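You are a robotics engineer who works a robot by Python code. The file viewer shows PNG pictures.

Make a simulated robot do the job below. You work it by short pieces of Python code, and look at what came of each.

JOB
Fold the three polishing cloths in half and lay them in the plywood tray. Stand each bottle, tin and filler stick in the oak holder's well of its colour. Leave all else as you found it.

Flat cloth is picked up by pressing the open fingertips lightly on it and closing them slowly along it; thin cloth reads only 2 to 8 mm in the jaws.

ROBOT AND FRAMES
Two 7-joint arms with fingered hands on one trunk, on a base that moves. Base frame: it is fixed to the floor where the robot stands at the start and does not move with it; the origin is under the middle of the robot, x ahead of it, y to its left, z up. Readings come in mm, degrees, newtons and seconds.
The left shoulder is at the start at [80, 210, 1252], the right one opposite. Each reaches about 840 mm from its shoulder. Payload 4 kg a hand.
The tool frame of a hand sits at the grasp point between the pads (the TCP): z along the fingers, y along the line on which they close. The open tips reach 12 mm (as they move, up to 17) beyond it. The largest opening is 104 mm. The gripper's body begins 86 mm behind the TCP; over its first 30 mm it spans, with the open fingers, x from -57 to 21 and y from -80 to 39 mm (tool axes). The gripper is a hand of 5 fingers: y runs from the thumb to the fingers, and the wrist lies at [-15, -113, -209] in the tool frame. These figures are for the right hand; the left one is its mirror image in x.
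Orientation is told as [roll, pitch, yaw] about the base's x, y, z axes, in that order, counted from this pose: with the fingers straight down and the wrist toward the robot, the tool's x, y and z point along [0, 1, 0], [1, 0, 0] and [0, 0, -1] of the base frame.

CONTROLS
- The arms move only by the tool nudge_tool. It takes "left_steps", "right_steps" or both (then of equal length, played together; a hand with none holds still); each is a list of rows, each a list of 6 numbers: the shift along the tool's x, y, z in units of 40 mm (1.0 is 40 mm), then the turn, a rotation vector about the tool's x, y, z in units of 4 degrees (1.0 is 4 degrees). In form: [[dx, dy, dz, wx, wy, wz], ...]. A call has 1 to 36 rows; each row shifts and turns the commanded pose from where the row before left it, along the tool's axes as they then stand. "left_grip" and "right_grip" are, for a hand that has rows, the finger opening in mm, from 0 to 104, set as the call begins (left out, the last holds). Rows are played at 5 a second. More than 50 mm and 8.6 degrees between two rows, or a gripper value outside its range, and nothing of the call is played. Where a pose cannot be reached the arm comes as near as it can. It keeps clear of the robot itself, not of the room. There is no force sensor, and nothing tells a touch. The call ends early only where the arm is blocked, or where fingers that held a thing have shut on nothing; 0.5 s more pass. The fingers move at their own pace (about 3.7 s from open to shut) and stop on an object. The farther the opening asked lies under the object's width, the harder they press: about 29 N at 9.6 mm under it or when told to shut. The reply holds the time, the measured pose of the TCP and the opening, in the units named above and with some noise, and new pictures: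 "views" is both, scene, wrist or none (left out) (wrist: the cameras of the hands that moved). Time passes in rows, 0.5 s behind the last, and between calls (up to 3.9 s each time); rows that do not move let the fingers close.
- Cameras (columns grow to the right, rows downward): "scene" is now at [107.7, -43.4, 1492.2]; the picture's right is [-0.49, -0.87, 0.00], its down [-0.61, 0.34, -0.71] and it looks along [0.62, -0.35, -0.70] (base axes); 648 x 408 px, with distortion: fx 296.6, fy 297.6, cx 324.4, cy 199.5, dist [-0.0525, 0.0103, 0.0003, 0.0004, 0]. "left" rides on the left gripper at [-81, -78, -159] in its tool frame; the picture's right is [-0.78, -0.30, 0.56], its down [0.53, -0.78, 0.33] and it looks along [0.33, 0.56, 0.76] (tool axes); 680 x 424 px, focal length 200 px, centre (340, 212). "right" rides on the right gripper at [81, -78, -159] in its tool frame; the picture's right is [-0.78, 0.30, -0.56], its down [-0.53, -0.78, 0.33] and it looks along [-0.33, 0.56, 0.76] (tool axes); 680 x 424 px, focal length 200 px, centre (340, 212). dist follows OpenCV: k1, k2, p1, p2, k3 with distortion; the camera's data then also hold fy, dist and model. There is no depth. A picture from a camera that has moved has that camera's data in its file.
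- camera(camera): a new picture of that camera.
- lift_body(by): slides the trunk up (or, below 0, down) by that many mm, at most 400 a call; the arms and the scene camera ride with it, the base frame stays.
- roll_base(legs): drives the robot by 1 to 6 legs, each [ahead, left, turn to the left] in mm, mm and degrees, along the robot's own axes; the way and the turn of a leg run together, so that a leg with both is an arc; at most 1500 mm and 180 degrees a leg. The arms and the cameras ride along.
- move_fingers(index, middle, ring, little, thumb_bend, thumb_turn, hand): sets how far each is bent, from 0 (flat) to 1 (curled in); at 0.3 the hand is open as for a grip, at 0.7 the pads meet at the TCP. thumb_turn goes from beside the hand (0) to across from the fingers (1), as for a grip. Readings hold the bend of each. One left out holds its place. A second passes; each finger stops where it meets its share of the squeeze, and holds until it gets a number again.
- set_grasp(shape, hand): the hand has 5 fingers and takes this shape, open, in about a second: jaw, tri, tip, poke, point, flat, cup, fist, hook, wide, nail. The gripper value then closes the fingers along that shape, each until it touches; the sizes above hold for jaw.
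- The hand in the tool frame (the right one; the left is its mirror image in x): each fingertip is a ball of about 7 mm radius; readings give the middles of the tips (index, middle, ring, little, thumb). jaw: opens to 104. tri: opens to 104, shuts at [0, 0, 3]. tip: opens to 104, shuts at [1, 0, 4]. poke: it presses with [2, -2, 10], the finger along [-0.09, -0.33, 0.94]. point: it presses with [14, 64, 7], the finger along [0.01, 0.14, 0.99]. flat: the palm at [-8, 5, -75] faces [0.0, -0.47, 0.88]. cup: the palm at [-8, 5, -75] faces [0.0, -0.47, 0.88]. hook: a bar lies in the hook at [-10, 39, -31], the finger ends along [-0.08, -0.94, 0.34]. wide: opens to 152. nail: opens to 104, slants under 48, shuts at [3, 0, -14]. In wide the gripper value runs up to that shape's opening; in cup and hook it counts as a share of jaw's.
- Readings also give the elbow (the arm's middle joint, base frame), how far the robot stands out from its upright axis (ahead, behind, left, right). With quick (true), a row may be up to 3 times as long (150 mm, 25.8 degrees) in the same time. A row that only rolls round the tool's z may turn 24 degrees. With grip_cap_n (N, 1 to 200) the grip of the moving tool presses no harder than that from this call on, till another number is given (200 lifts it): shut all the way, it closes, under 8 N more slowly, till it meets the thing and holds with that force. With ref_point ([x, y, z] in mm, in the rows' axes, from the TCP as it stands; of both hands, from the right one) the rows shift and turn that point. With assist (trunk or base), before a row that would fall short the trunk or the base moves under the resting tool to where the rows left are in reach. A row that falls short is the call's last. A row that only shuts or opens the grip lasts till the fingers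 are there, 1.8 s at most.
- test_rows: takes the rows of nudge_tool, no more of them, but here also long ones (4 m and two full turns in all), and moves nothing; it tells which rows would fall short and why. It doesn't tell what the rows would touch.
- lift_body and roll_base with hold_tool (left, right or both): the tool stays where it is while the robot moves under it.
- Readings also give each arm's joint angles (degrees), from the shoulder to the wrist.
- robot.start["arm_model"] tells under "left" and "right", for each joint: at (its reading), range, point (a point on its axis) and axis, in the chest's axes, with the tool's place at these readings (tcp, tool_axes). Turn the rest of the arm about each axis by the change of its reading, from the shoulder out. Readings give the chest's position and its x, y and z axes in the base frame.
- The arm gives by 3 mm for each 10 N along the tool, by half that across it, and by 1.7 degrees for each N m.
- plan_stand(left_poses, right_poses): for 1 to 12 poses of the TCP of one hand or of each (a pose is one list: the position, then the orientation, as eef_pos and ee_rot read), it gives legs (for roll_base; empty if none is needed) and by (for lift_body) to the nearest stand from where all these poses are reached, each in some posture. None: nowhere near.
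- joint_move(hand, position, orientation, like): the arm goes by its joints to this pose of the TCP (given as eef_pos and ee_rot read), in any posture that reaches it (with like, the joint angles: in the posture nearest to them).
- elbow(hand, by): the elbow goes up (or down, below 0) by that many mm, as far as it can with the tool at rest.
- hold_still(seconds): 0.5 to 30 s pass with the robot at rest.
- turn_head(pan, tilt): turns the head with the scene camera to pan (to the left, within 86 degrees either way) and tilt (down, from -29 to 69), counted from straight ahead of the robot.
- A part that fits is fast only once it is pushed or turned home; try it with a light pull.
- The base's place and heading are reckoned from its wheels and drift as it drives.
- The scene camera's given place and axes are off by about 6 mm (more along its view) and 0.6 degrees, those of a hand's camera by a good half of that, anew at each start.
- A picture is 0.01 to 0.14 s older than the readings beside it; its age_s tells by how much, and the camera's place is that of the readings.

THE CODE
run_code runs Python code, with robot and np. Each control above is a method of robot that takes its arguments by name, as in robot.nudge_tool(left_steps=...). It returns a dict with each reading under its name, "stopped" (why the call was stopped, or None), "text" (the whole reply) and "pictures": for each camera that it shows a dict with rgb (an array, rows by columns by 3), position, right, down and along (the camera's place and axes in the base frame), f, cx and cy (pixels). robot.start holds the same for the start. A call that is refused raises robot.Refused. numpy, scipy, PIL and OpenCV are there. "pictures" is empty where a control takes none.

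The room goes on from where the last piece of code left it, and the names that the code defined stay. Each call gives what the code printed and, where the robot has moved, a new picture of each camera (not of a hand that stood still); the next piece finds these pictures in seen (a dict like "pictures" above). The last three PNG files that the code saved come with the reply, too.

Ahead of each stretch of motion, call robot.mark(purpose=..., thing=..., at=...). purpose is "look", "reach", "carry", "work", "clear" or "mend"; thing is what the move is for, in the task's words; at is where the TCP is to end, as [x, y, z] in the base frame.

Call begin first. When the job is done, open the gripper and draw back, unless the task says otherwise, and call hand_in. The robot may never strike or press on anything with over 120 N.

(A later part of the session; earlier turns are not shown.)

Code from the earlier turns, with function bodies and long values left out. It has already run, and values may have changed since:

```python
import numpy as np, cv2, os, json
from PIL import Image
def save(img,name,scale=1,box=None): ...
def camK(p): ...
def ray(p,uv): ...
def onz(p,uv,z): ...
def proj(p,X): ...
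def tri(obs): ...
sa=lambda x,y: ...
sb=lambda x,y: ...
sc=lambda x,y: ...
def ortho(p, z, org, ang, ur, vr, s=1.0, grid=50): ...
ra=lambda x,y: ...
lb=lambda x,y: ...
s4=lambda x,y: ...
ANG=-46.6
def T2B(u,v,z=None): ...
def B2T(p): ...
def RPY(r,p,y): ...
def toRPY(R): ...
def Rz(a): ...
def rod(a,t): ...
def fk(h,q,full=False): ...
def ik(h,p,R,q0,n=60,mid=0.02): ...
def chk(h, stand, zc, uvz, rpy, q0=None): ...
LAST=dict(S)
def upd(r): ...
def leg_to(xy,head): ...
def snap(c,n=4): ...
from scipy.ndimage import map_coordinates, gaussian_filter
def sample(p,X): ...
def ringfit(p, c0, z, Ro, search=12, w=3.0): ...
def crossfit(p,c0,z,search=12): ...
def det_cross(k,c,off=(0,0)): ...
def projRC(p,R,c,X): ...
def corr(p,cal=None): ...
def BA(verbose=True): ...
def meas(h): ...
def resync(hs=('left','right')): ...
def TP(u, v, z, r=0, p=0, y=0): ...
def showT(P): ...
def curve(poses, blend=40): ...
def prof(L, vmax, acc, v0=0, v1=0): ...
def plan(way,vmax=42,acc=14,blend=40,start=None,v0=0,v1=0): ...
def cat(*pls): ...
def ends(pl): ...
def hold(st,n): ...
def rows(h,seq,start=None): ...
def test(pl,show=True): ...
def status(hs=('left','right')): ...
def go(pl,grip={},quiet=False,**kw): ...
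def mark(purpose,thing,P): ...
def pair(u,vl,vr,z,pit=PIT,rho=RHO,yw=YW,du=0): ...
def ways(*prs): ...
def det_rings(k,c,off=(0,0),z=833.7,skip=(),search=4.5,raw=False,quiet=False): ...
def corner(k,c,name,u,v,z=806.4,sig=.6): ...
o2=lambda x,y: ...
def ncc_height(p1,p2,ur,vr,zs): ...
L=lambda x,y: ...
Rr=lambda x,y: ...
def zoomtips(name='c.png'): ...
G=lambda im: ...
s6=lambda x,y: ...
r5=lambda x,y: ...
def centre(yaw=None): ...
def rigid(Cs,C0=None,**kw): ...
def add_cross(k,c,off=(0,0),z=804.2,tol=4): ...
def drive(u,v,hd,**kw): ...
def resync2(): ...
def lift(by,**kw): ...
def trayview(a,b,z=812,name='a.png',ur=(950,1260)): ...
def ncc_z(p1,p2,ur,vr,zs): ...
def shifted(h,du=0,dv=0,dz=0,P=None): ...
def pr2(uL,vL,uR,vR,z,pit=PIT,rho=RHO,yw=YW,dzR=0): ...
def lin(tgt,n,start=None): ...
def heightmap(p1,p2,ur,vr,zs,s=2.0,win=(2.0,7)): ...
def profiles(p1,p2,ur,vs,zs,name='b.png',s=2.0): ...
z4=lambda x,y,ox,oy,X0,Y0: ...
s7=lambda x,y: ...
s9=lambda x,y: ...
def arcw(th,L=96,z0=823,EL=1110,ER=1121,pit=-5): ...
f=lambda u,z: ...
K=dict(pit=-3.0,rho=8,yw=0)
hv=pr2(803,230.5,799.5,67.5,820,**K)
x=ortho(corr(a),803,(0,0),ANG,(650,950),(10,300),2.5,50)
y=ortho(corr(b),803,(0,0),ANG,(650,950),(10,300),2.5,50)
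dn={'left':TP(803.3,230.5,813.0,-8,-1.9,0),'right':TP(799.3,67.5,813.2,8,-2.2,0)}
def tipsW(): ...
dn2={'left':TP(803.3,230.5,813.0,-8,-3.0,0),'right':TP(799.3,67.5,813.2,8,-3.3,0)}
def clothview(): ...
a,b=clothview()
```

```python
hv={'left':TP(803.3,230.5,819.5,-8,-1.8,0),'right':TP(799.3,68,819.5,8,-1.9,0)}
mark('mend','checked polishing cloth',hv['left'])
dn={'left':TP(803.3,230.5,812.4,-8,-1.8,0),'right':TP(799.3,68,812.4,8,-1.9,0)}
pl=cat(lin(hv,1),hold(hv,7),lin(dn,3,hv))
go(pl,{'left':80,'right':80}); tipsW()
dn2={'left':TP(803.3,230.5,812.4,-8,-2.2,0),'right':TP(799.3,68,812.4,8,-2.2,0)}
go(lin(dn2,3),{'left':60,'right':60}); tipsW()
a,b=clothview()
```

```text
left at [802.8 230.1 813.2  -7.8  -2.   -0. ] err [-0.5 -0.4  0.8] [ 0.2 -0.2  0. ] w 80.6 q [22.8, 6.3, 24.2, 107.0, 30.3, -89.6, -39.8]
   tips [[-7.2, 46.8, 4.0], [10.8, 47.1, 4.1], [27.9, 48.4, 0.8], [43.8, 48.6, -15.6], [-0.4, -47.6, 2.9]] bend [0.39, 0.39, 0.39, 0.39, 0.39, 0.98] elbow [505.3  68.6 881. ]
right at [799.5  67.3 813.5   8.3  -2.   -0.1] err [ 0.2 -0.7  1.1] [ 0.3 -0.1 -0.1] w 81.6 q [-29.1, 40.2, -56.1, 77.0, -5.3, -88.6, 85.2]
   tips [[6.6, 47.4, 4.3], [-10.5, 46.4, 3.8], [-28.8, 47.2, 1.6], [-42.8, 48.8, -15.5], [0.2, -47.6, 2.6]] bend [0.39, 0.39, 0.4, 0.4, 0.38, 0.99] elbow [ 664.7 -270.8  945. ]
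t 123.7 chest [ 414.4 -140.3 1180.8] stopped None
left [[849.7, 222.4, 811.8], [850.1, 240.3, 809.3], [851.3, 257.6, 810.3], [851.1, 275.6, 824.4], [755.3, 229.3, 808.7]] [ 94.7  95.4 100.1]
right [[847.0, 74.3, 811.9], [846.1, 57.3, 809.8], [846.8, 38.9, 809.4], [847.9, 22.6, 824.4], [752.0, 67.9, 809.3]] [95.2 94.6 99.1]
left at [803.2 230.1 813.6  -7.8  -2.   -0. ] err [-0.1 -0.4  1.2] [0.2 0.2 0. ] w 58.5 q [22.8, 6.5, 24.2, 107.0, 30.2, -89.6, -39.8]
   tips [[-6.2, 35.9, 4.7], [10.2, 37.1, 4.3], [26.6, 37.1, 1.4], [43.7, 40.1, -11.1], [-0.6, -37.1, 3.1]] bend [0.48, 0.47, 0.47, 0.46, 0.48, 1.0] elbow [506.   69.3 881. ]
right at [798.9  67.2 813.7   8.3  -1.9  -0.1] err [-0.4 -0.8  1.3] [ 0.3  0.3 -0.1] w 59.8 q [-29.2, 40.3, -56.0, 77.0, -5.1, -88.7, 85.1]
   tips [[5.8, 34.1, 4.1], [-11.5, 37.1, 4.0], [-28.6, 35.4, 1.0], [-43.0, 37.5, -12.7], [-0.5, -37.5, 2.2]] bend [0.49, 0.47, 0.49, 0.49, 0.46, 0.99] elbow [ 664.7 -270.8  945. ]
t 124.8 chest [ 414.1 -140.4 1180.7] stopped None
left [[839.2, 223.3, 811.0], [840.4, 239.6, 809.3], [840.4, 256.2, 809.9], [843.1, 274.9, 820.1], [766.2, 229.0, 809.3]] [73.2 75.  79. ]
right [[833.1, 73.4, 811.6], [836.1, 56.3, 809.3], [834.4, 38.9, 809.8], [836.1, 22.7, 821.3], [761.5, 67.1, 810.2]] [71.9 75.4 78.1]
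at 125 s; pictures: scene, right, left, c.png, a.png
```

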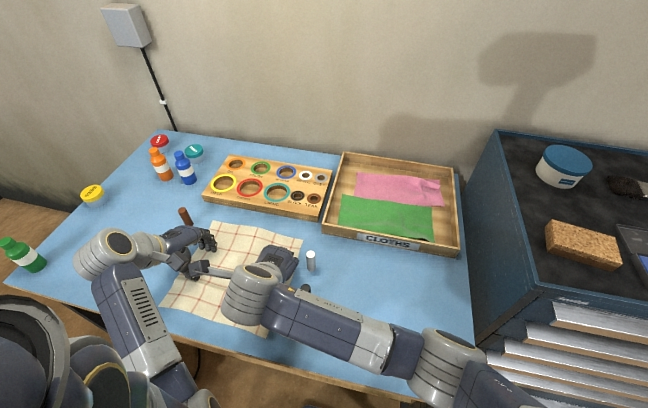

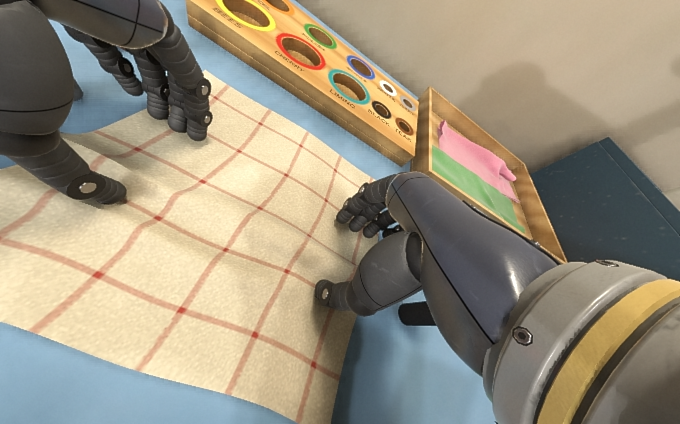

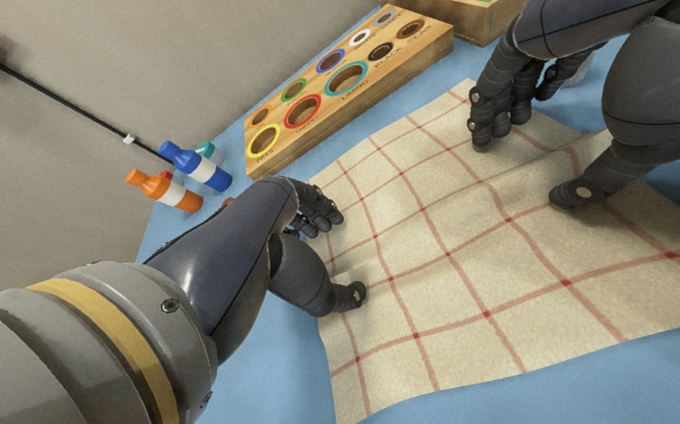

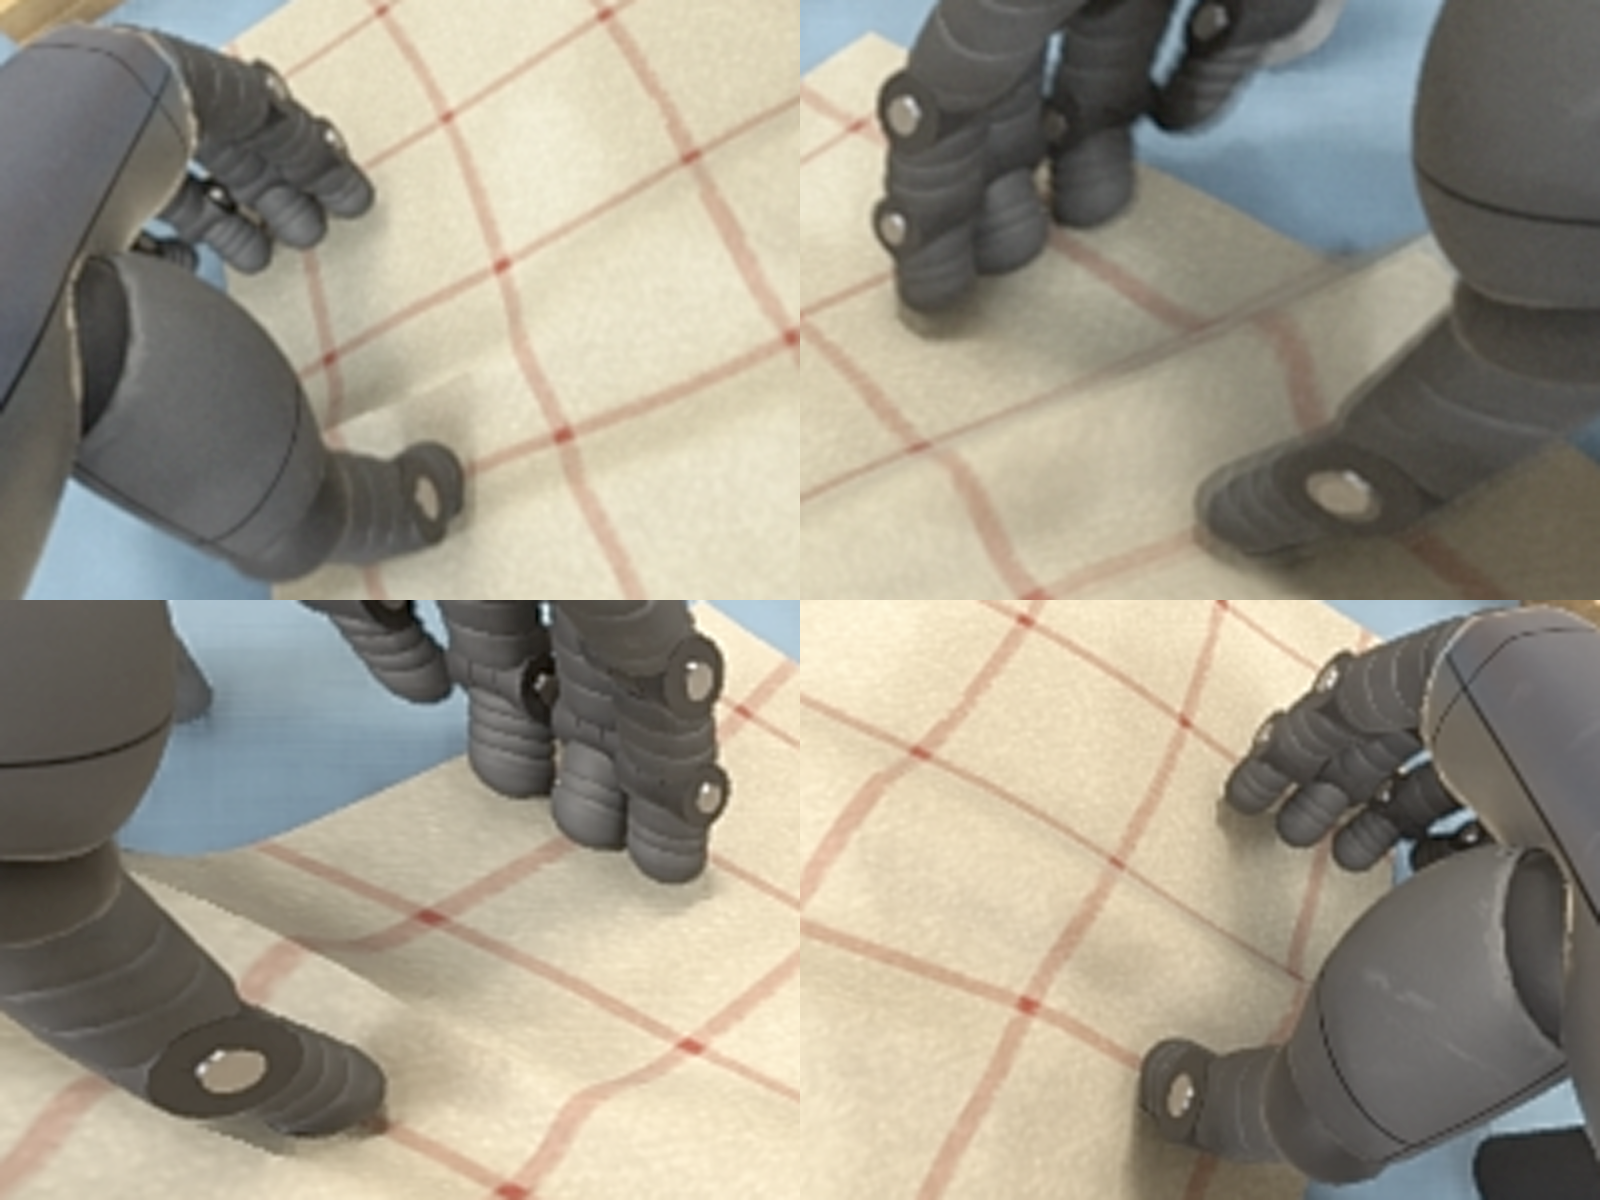

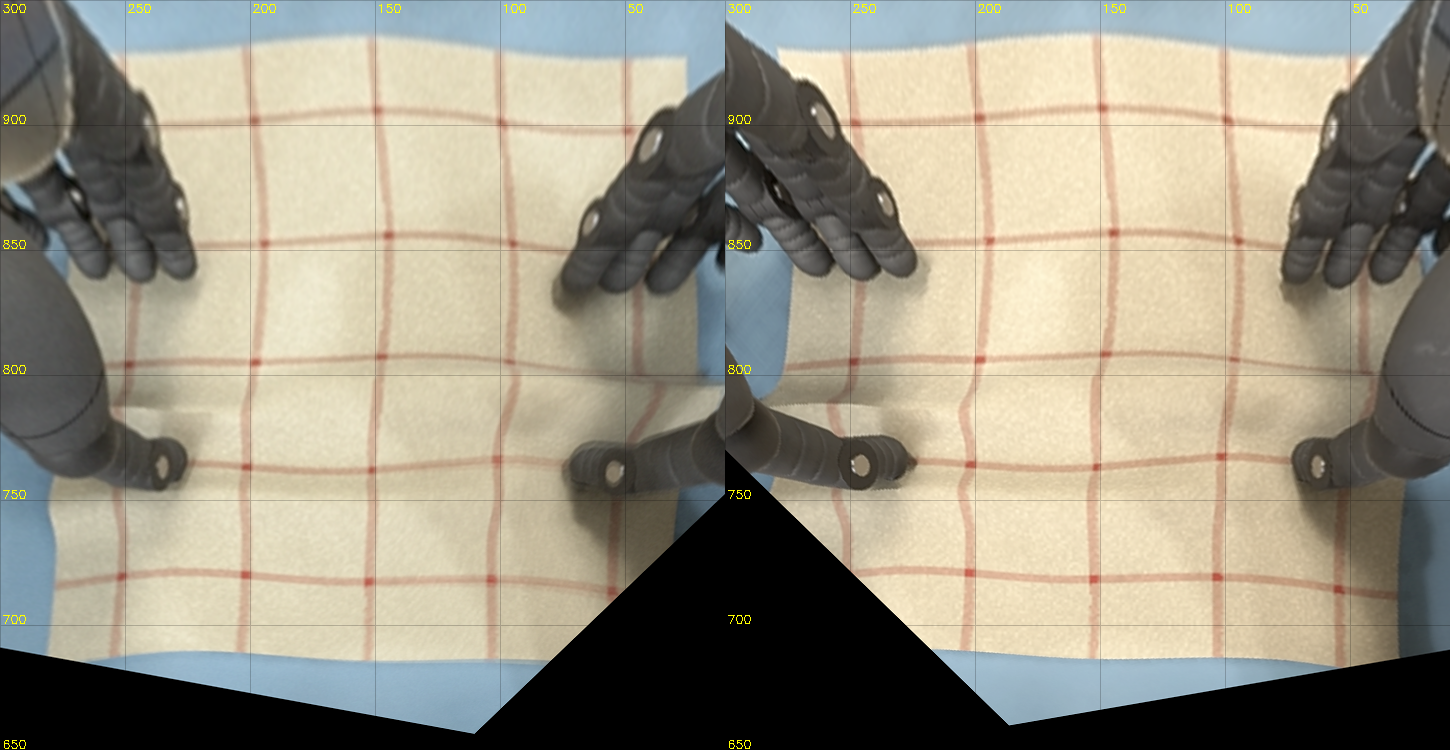

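```python
a,b=snap('left',4),snap('right',4)
profiles(corr(a),corr(b),(700,880),[215,190,150,110,85],np.arange(796,826,1.0),'b.png')
x=ortho(corr(a),803,(0,0),ANG,(700,880),(10,300),5,0);y=ortho(corr(b),803,(0,0),ANG,(700,880),(10,300),5,0)
def enh(im):
    g=im[...,0].astype(np.float32); g=gaussian_filter(g,3); g=g/gaussian_filter(g,60); return np.clip(128+(g-1)*1000,0,255).astype(np.uint8)
save(np.vstack([enh(x),enh(y)]),'a.png')
```

```text
at 125 s; pictures: b.png, a.png
```

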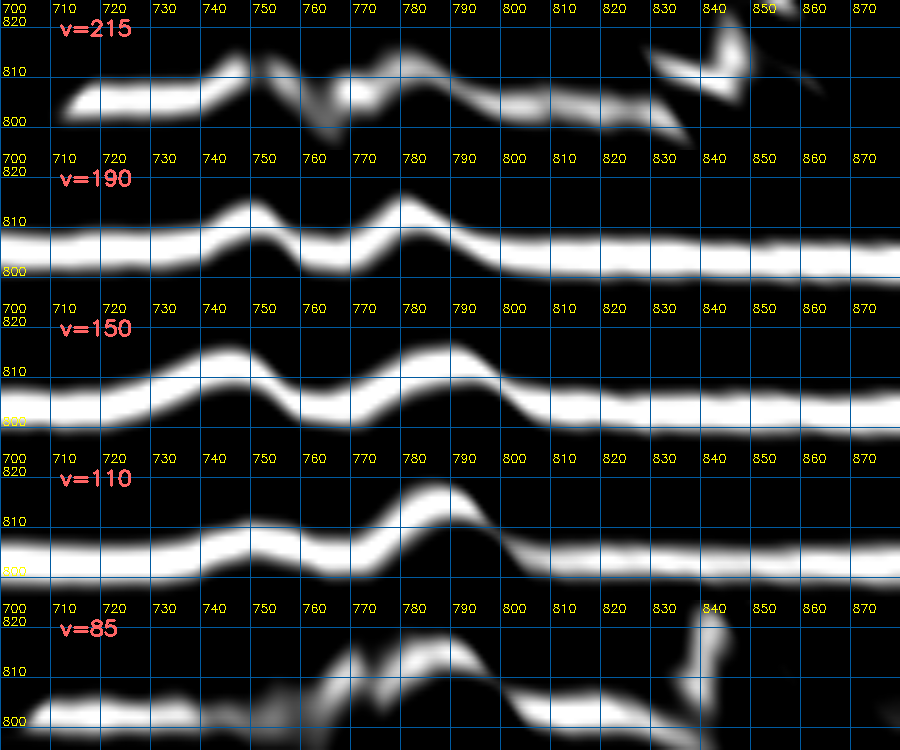

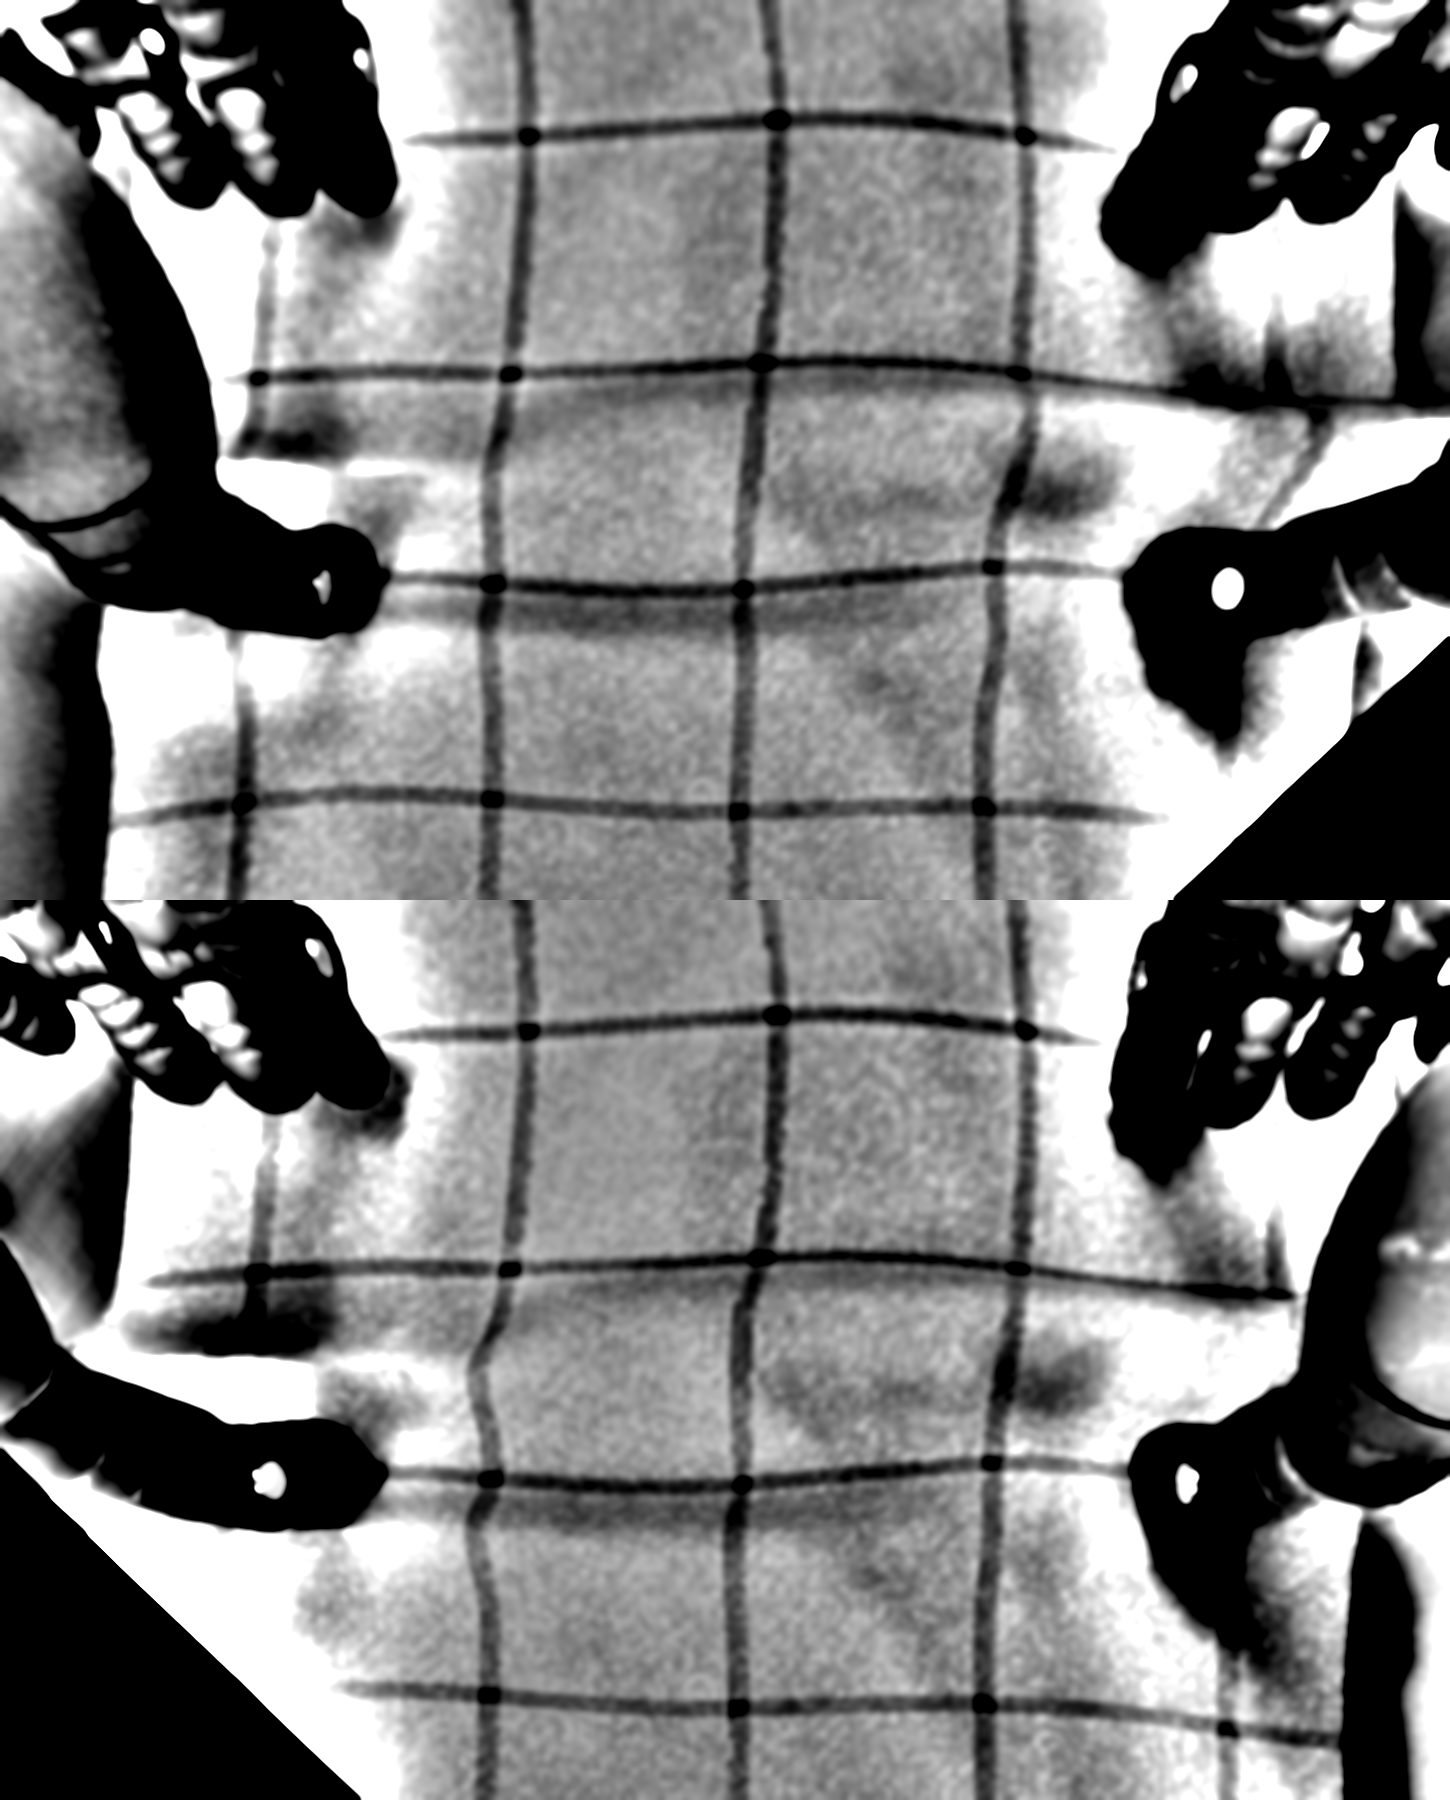

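```python
def st(uL,uR,z,pit,dzR=0): return {'left':TP(uL,230.5,z,-8,pit,0),'right':TP(uR,68,z+dzR,8,pit,0)}
dn=st(826,822,812.3,-2.3)
mark('mend','checked polishing cloth',dn['left'])
pl=plan(ways(st(803,799,827,-2.3),st(824,820,827,-2.3),dn),vmax=12,acc=8,blend=8)
go(pl); tipsW()
a,b=clothview(); save(np.array(Image.open('a.png')),'b.png')
go(lin(st(826,822,812.3,-3.2),3),{'left':40,'right':40}); tipsW()
a,b=clothview()
```

```text
left at [825.7 229.9 813.7  -7.7  -2.4   0. ] err [-0.3 -0.6  1.4] [ 0.3 -0.1  0. ] w 58.5 q [21.5, 9.2, 22.9, 104.0, 28.6, -87.9, -38.4]
   tips [[-6.2, 35.9, 4.7], [10.2, 37.1, 4.3], [26.6, 37.1, 1.4], [43.0, 39.3, -12.0], [-0.5, -38.2, 2.4]] bend [0.48, 0.47, 0.47, 0.47, 0.48, 1.0] elbow [519.3  74.6 882. ]
right at [821.5  67.7 813.5   8.4  -2.1  -0.1] err [-0.5 -0.3  1.2] [ 0.4  0.2 -0.1] w 60.9 q [-28.3, 41.6, -54.7, 74.2, -4.4, -85.9, 83.1]
   tips [[5.6, 37.0, 4.9], [-11.5, 37.1, 4.0], [-28.0, 37.8, 1.1], [-42.6, 38.9, -12.0], [-0.5, -37.5, 2.2]] bend [0.47, 0.47, 0.47, 0.47, 0.46, 1.0] elbow [ 670.4 -270.6  949. ]
t 126.6 chest [ 414.2 -140.4 1180.8] stopped None
left [[861.8, 223.1, 811.4], [863.0, 239.4, 809.6], [863.0, 256.1, 810.3], [864.8, 274.1, 821.5], [787.7, 229.1, 809.8]] [74.4 76.1 80. ]
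right [[858.6, 73.8, 810.8], [858.8, 56.8, 809.2], [859.4, 40.0, 809.7], [860.1, 23.7, 820.6], [784.1, 67.5, 809.9]] [74.8 75.4 80.2]
left at [824.7 230.4 814.1  -8.   -2.9   0.1] err [-1.3 -0.1  1.8] [-0.   0.3  0.1] w 45.9 q [21.8, 9.0, 23.2, 104.2, 29.3, -87.7, -38.6]
   tips [[-6.7, 27.5, 4.7], [10.8, 26.6, 4.2], [27.0, 28.0, 1.1], [42.6, 30.4, -12.3], [-0.7, -34.7, 2.5]] bend [0.55, 0.55, 0.54, 0.55, 0.51, 1.0] elbow [517.3  73.9 882. ]
right at [821.9  67.  812.3   8.1  -3.    0. ] err [-0.1 -1.   0. ] [0.1 0.2 0. ] w 31.3 q [-28.3, 41.3, -55.2, 74.2, -5.4, -85.8, 83.5]
   tips [[5.1, 14.3, 0.8], [-11.3, 23.3, 1.9], [-28.0, 23.8, 0.6], [-42.8, 26.4, -12.0], [2.1, -3.8, -3.2]] bend [0.68, 0.59, 0.58, 0.57, 0.86, 1.0] elbow [ 669.7 -271.3  948. ]
t 127.7 chest [ 413.9 -140.4 1180.7] stopped None
left [[852.3, 223.1, 811.8], [851.5, 240.5, 809.8], [852.8, 257.0, 810.7], [854.6, 274.3, 821.9], [790.1, 229.3, 810.0]] [62.5 62.4 68.6]
right [[836.2, 72.1, 813.0], [845.4, 56.0, 810.1], [846.0, 39.3, 809.0], [848.0, 22.9, 819.5], [818.0, 68.6, 815.6]] [18.8 30.7 41. ]
at 128 s; pictures: scene, right, left, b.png, c.png, a.png
```

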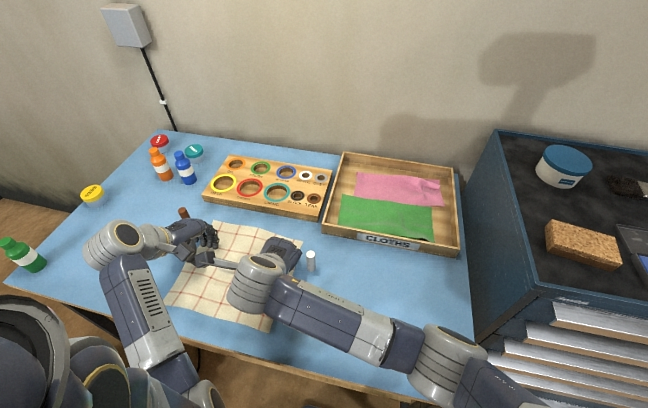

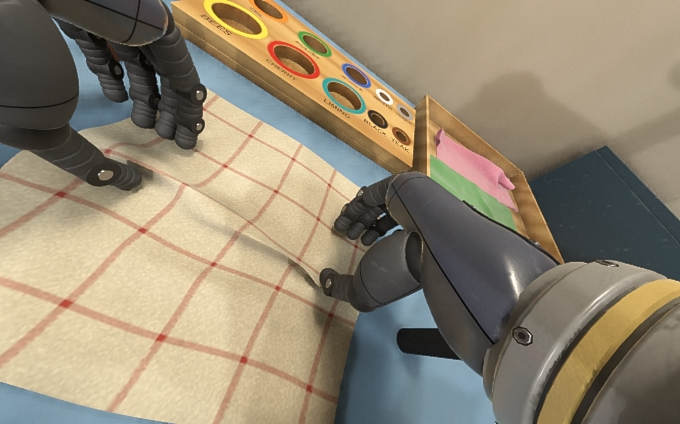

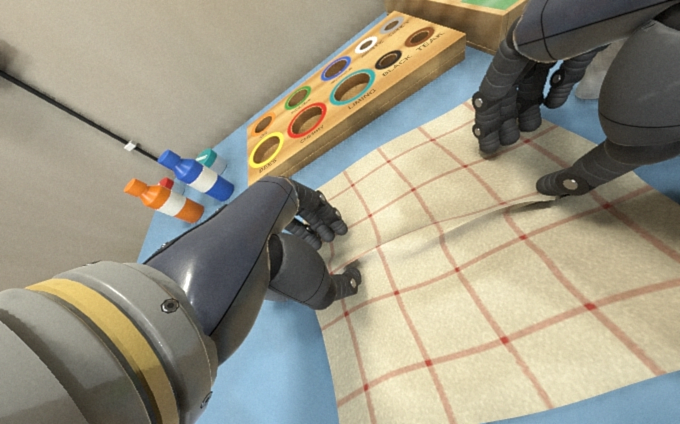

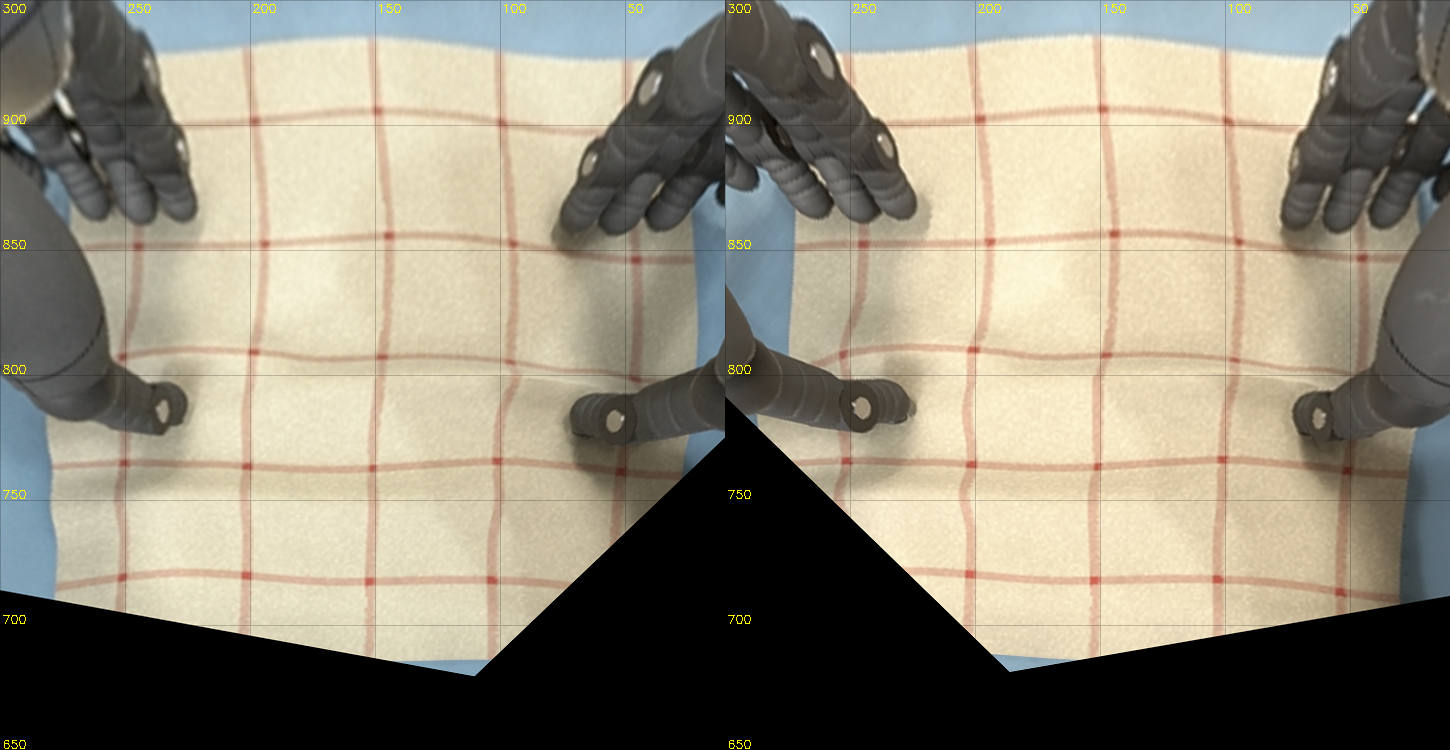

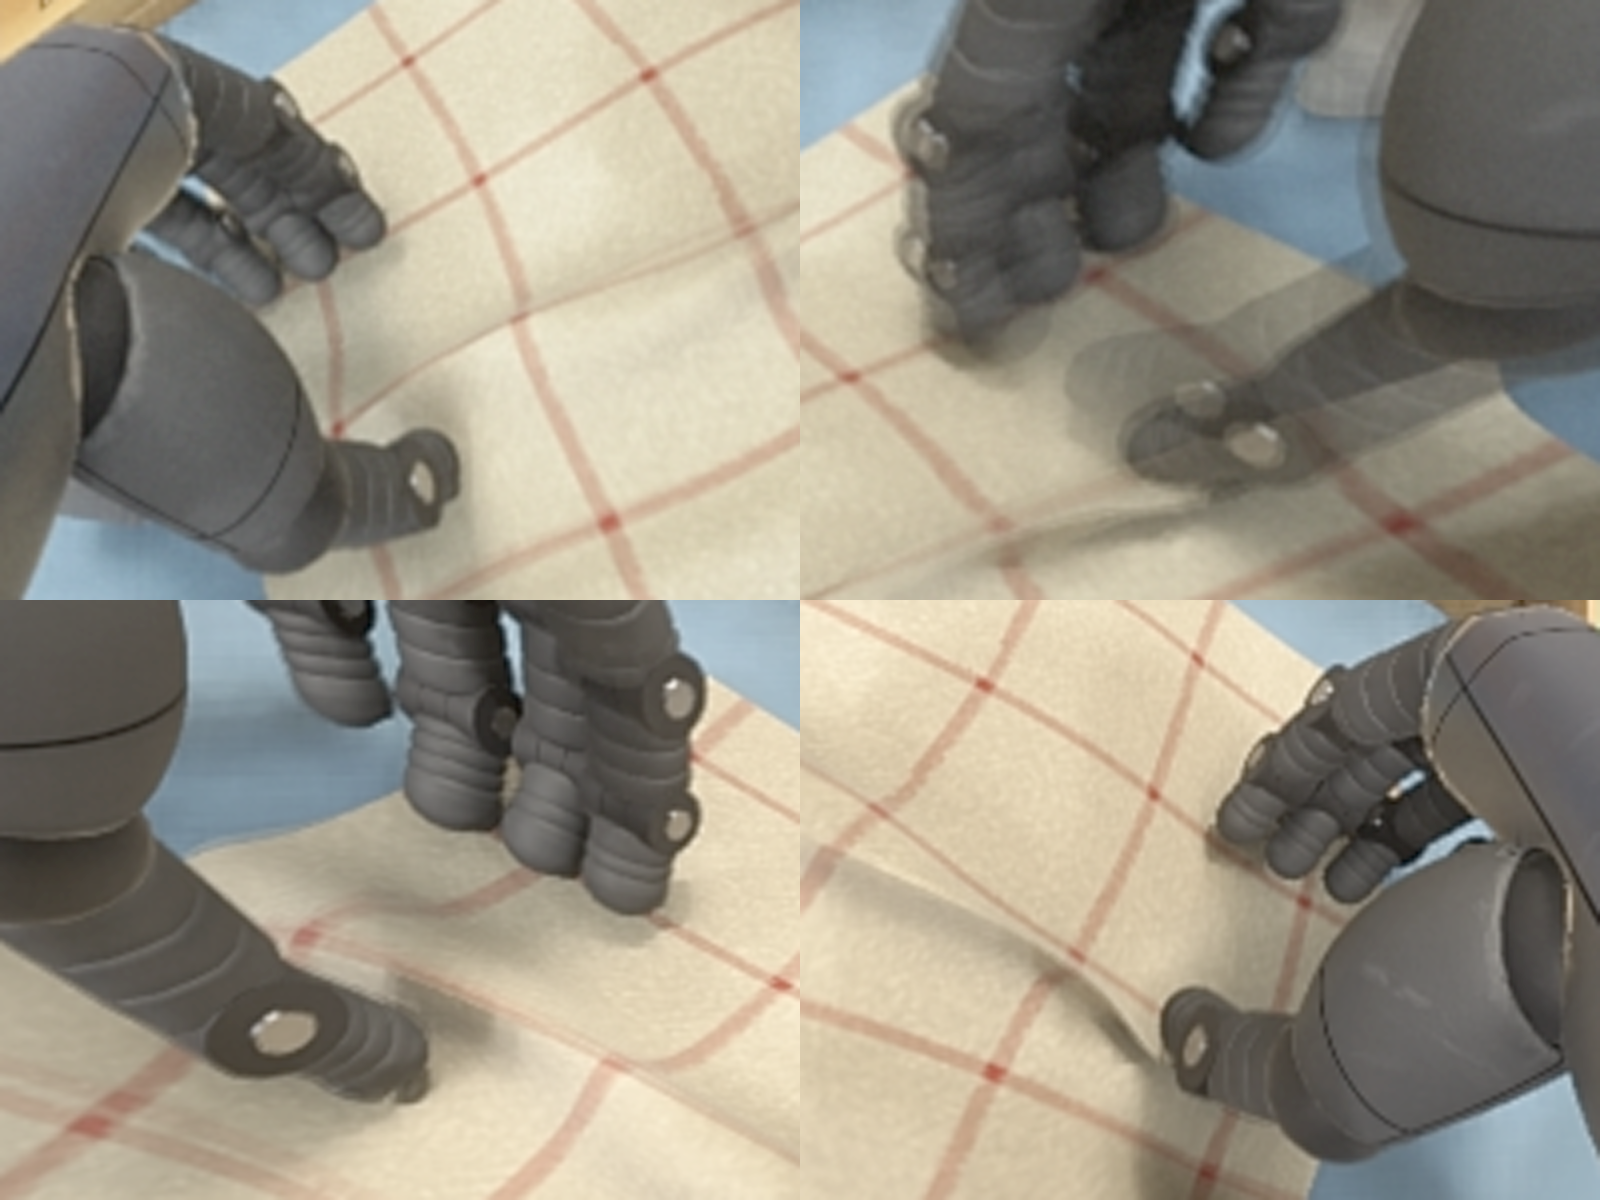

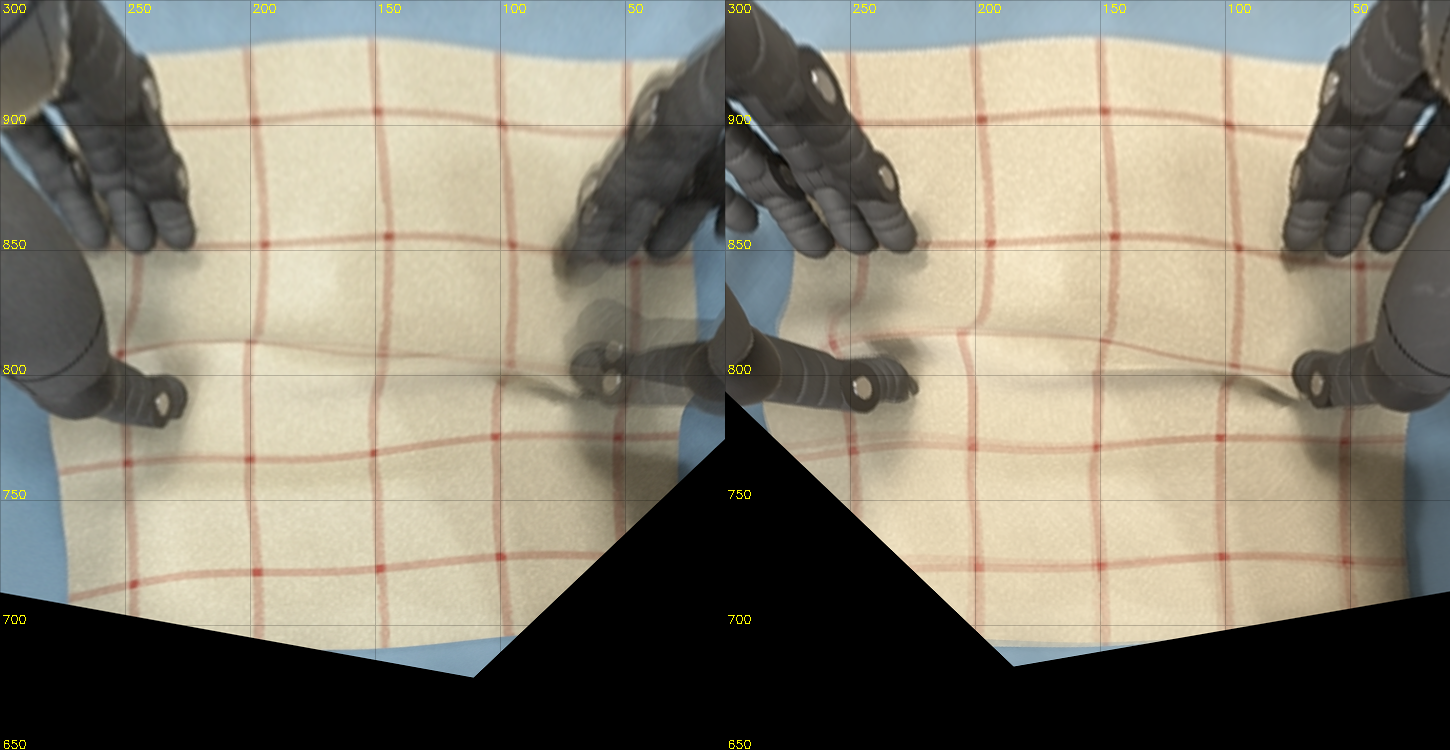

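```python
tgt={'left':TP(815,230.5,812.6,-8,-4.0,0),'right':TP(803,68,830,8,-2.6,0)}
mid={'left':TP(823,230.5,812.4,-8,-3.4,0),'right':TP(822,68,828,8,-3.0,0)}
mark('mend','checked polishing cloth',tgt['left'])
pl=cat(lin(mid,2),lin(tgt,5,mid),hold(tgt,4))
go(pl,{'left':1,'right':56}); tipsW()
a,b=clothview()
```

```text
left at [814.4 229.9 813.   -7.8  -4.2  -0. ] err [-0.6 -0.6  0.4] [ 0.2 -0.2  0. ] w 0.0 q [22.4, 6.3, 24.0, 106.0, 31.7, -86.7, -40.2]
   tips [[-5.5, 1.4, 3.3], [12.0, 0.7, 1.2], [27.6, -0.2, 0.2], [42.8, 1.3, -12.6], [1.4, -8.4, 2.1]] bend [0.7, 0.72, 0.72, 0.72, 0.68, 1.0] elbow [505.3  68.6 881. ]
right at [802.8  67.3 830.5   8.   -2.6   0. ] err [-0.2 -0.7  0.5] [-0.  0.  0.] w 55.8 q [-29.1, 41.9, -55.8, 78.2, -4.7, -90.8, 84.1]
   tips [[6.2, 34.9, 3.4], [-11.2, 34.3, 3.9], [-28.3, 35.0, 0.4], [-43.1, 38.6, -12.4], [-0.1, -35.9, 2.3]] bend [0.49, 0.48, 0.49, 0.48, 0.49, 1.0] elbow [ 670.3 -267.8  950. ]
t 131.0 chest [ 414.6 -140.2 1181.2] stopped None
left [[815.9, 224.0, 810.6], [815.3, 241.7, 810.2], [814.4, 257.3, 809.1], [815.2, 274.1, 819.8], [806.1, 231.0, 810.1]] [12.  14.  27.5]
right [[837.8, 73.9, 829.6], [837.3, 56.7, 826.6], [838.0, 39.3, 827.8], [841.1, 22.9, 838.5], [767.1, 67.5, 826.6]] [71.1 71.1 76.3]
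at 131 s; pictures: scene, right, left, c.png, a.png
```

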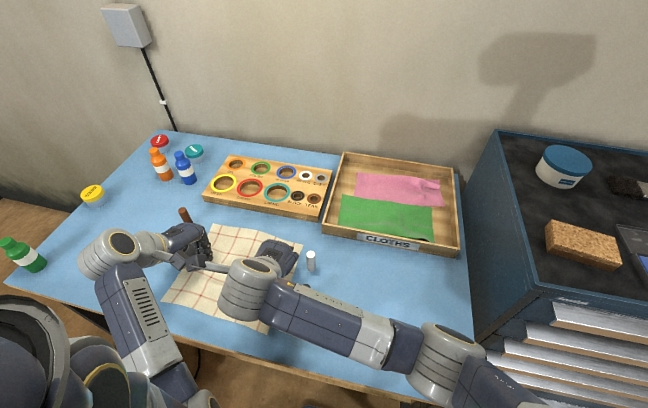

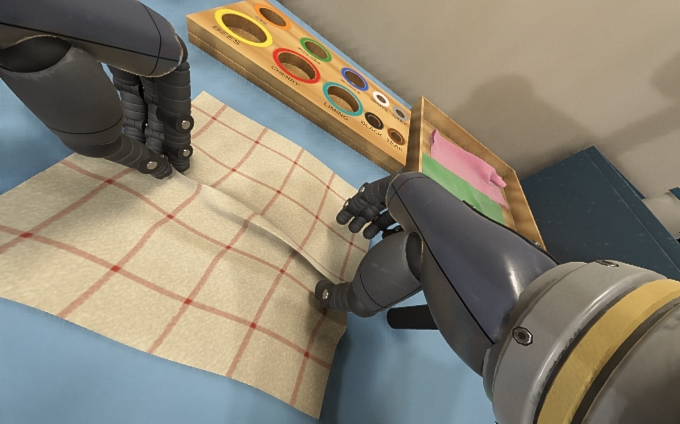

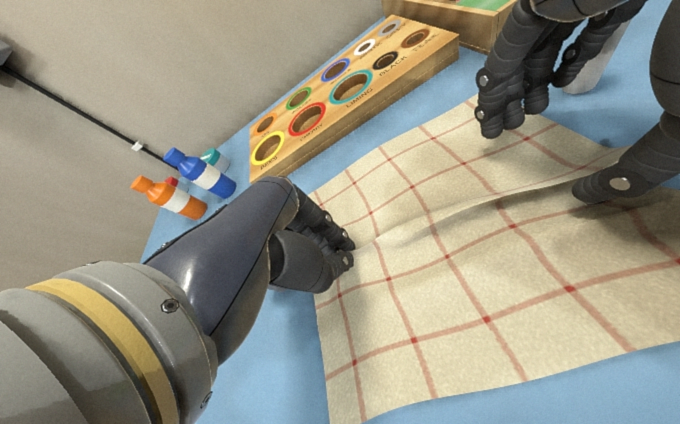

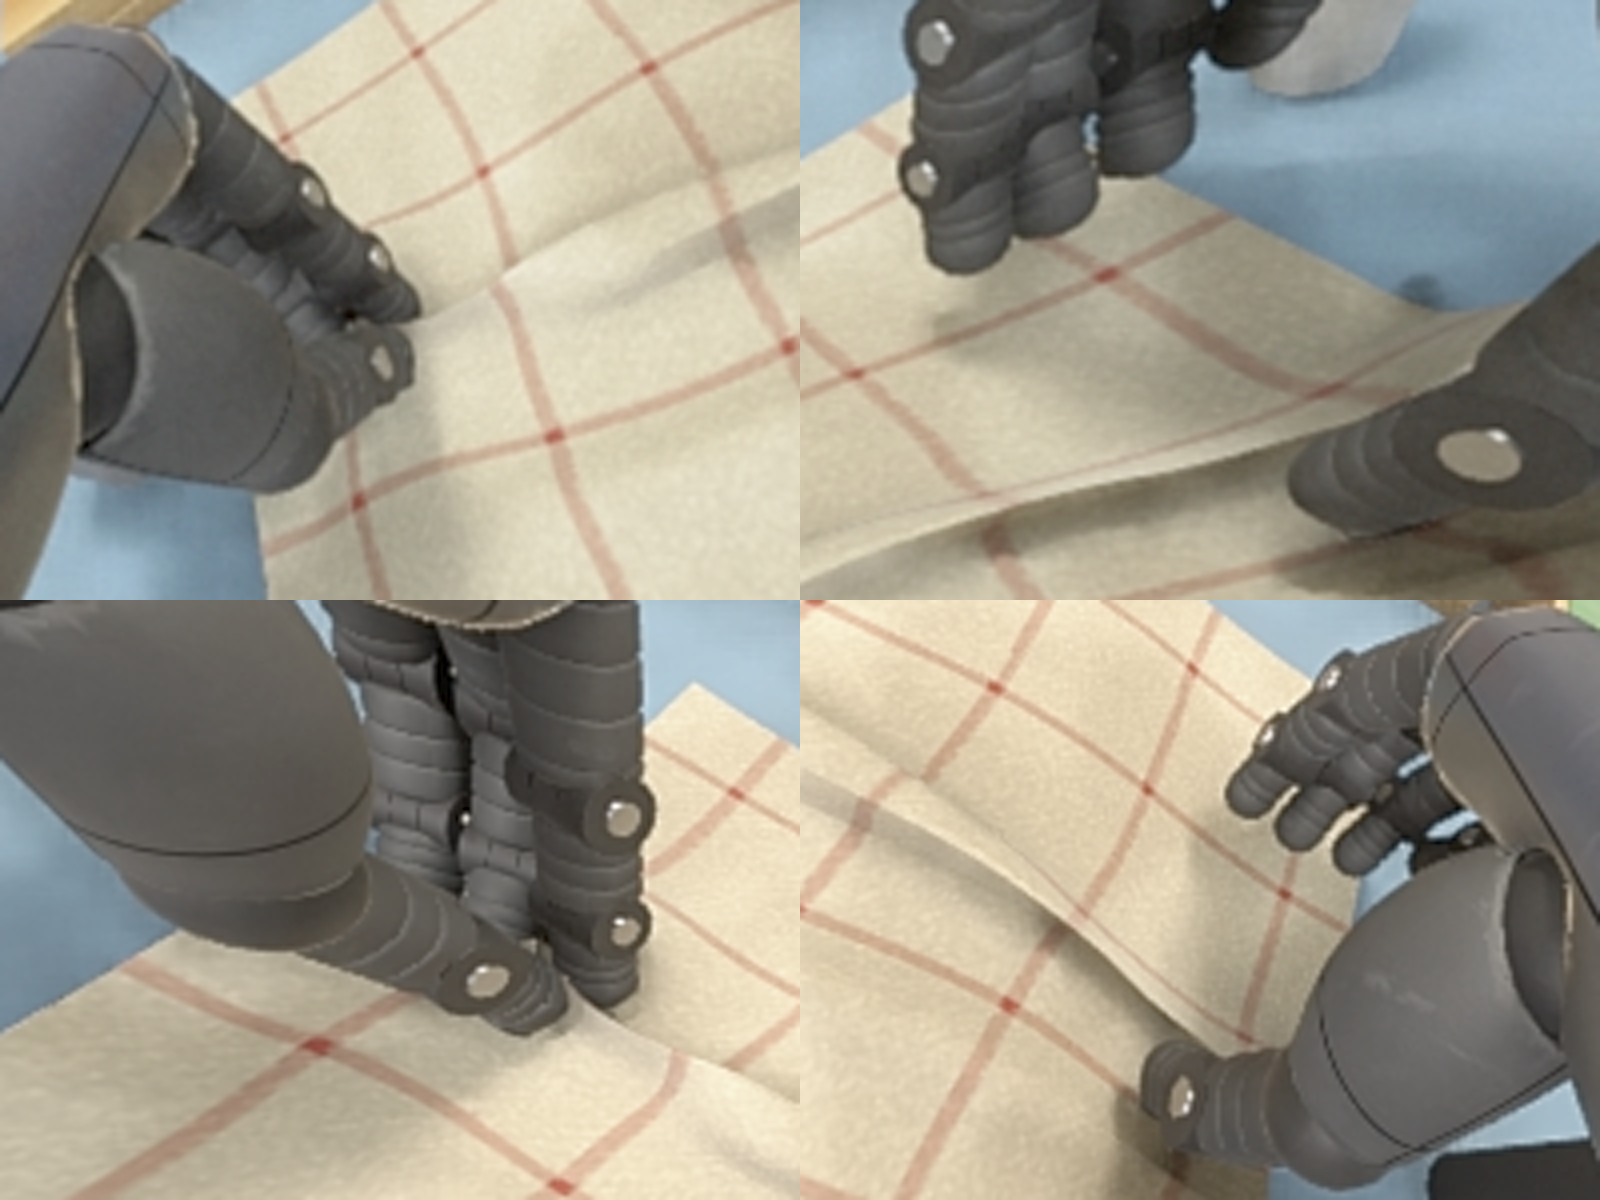

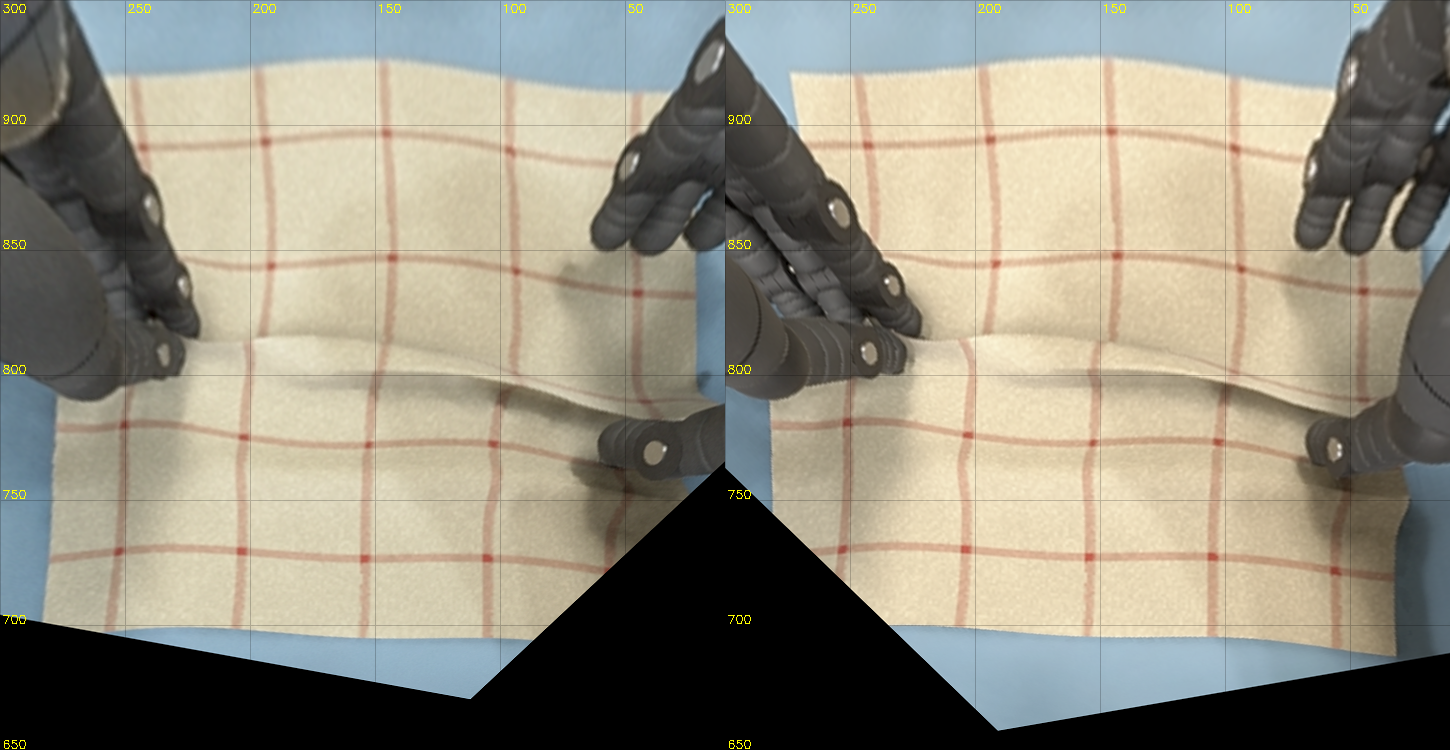

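```python
tgt={'left':TP(812,230.5,840,-8,-4.0,0),'right':TP(798,68,838,8,-2.6,0)}
mark('mend','checked polishing cloth',tgt['left'])
go(plan(ways(tgt),vmax=7,acc=4)); tipsW()
a,b=clothview()
profiles(corr(a),corr(b),(730,880),[190,150,120,95],np.arange(796,846,1.0),'b.png')
```

```text
left at [812.3 231.1 840.1  -7.8  -4.3   0.1] err [0.3 0.6 0.1] [ 0.2 -0.3  0.1] w 0.0 q [23.1, 9.0, 24.2, 109.2, 31.0, -92.1, -38.3]
   tips [[-5.5, 1.4, 3.3], [8.2, 1.0, 2.7], [27.6, -0.2, 0.2], [42.8, 1.3, -12.6], [-0.8, -8.5, 2.2]] bend [0.7, 0.71, 0.72, 0.72, 0.68, 1.0] elbow [517.8  74.6 882. ]
right at [797.9  67.1 838.3   8.   -2.7  -0. ] err [-0.1 -0.9  0.3] [ 0.  -0.1 -0. ] w 55.8 q [-29.5, 42.1, -55.6, 79.6, -4.6, -92.5, 84.0]
   tips [[6.2, 34.9, 3.4], [-11.2, 34.3, 3.9], [-28.3, 35.0, 0.4], [-43.1, 38.6, -12.4], [-0.1, -35.9, 2.3]] bend [0.49, 0.48, 0.49, 0.48, 0.49, 1.0] elbow [ 670.9 -265.6  951. ]
t 132.7 chest [ 414.7 -140.  1181.2] stopped None
left [[813.9, 225.2, 837.7], [813.5, 238.8, 836.4], [812.3, 258.4, 836.2], [813.0, 275.2, 846.9], [804.0, 230.0, 837.4]] [11.  13.1 29.7]
right [[832.9, 73.7, 837.4], [832.4, 56.6, 834.5], [833.1, 39.2, 835.6], [836.2, 22.7, 846.4], [762.1, 67.4, 834.3]] [71.1 71.1 76.3]
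at 133 s; pictures: scene, right, left, c.png, a.png, b.png
```

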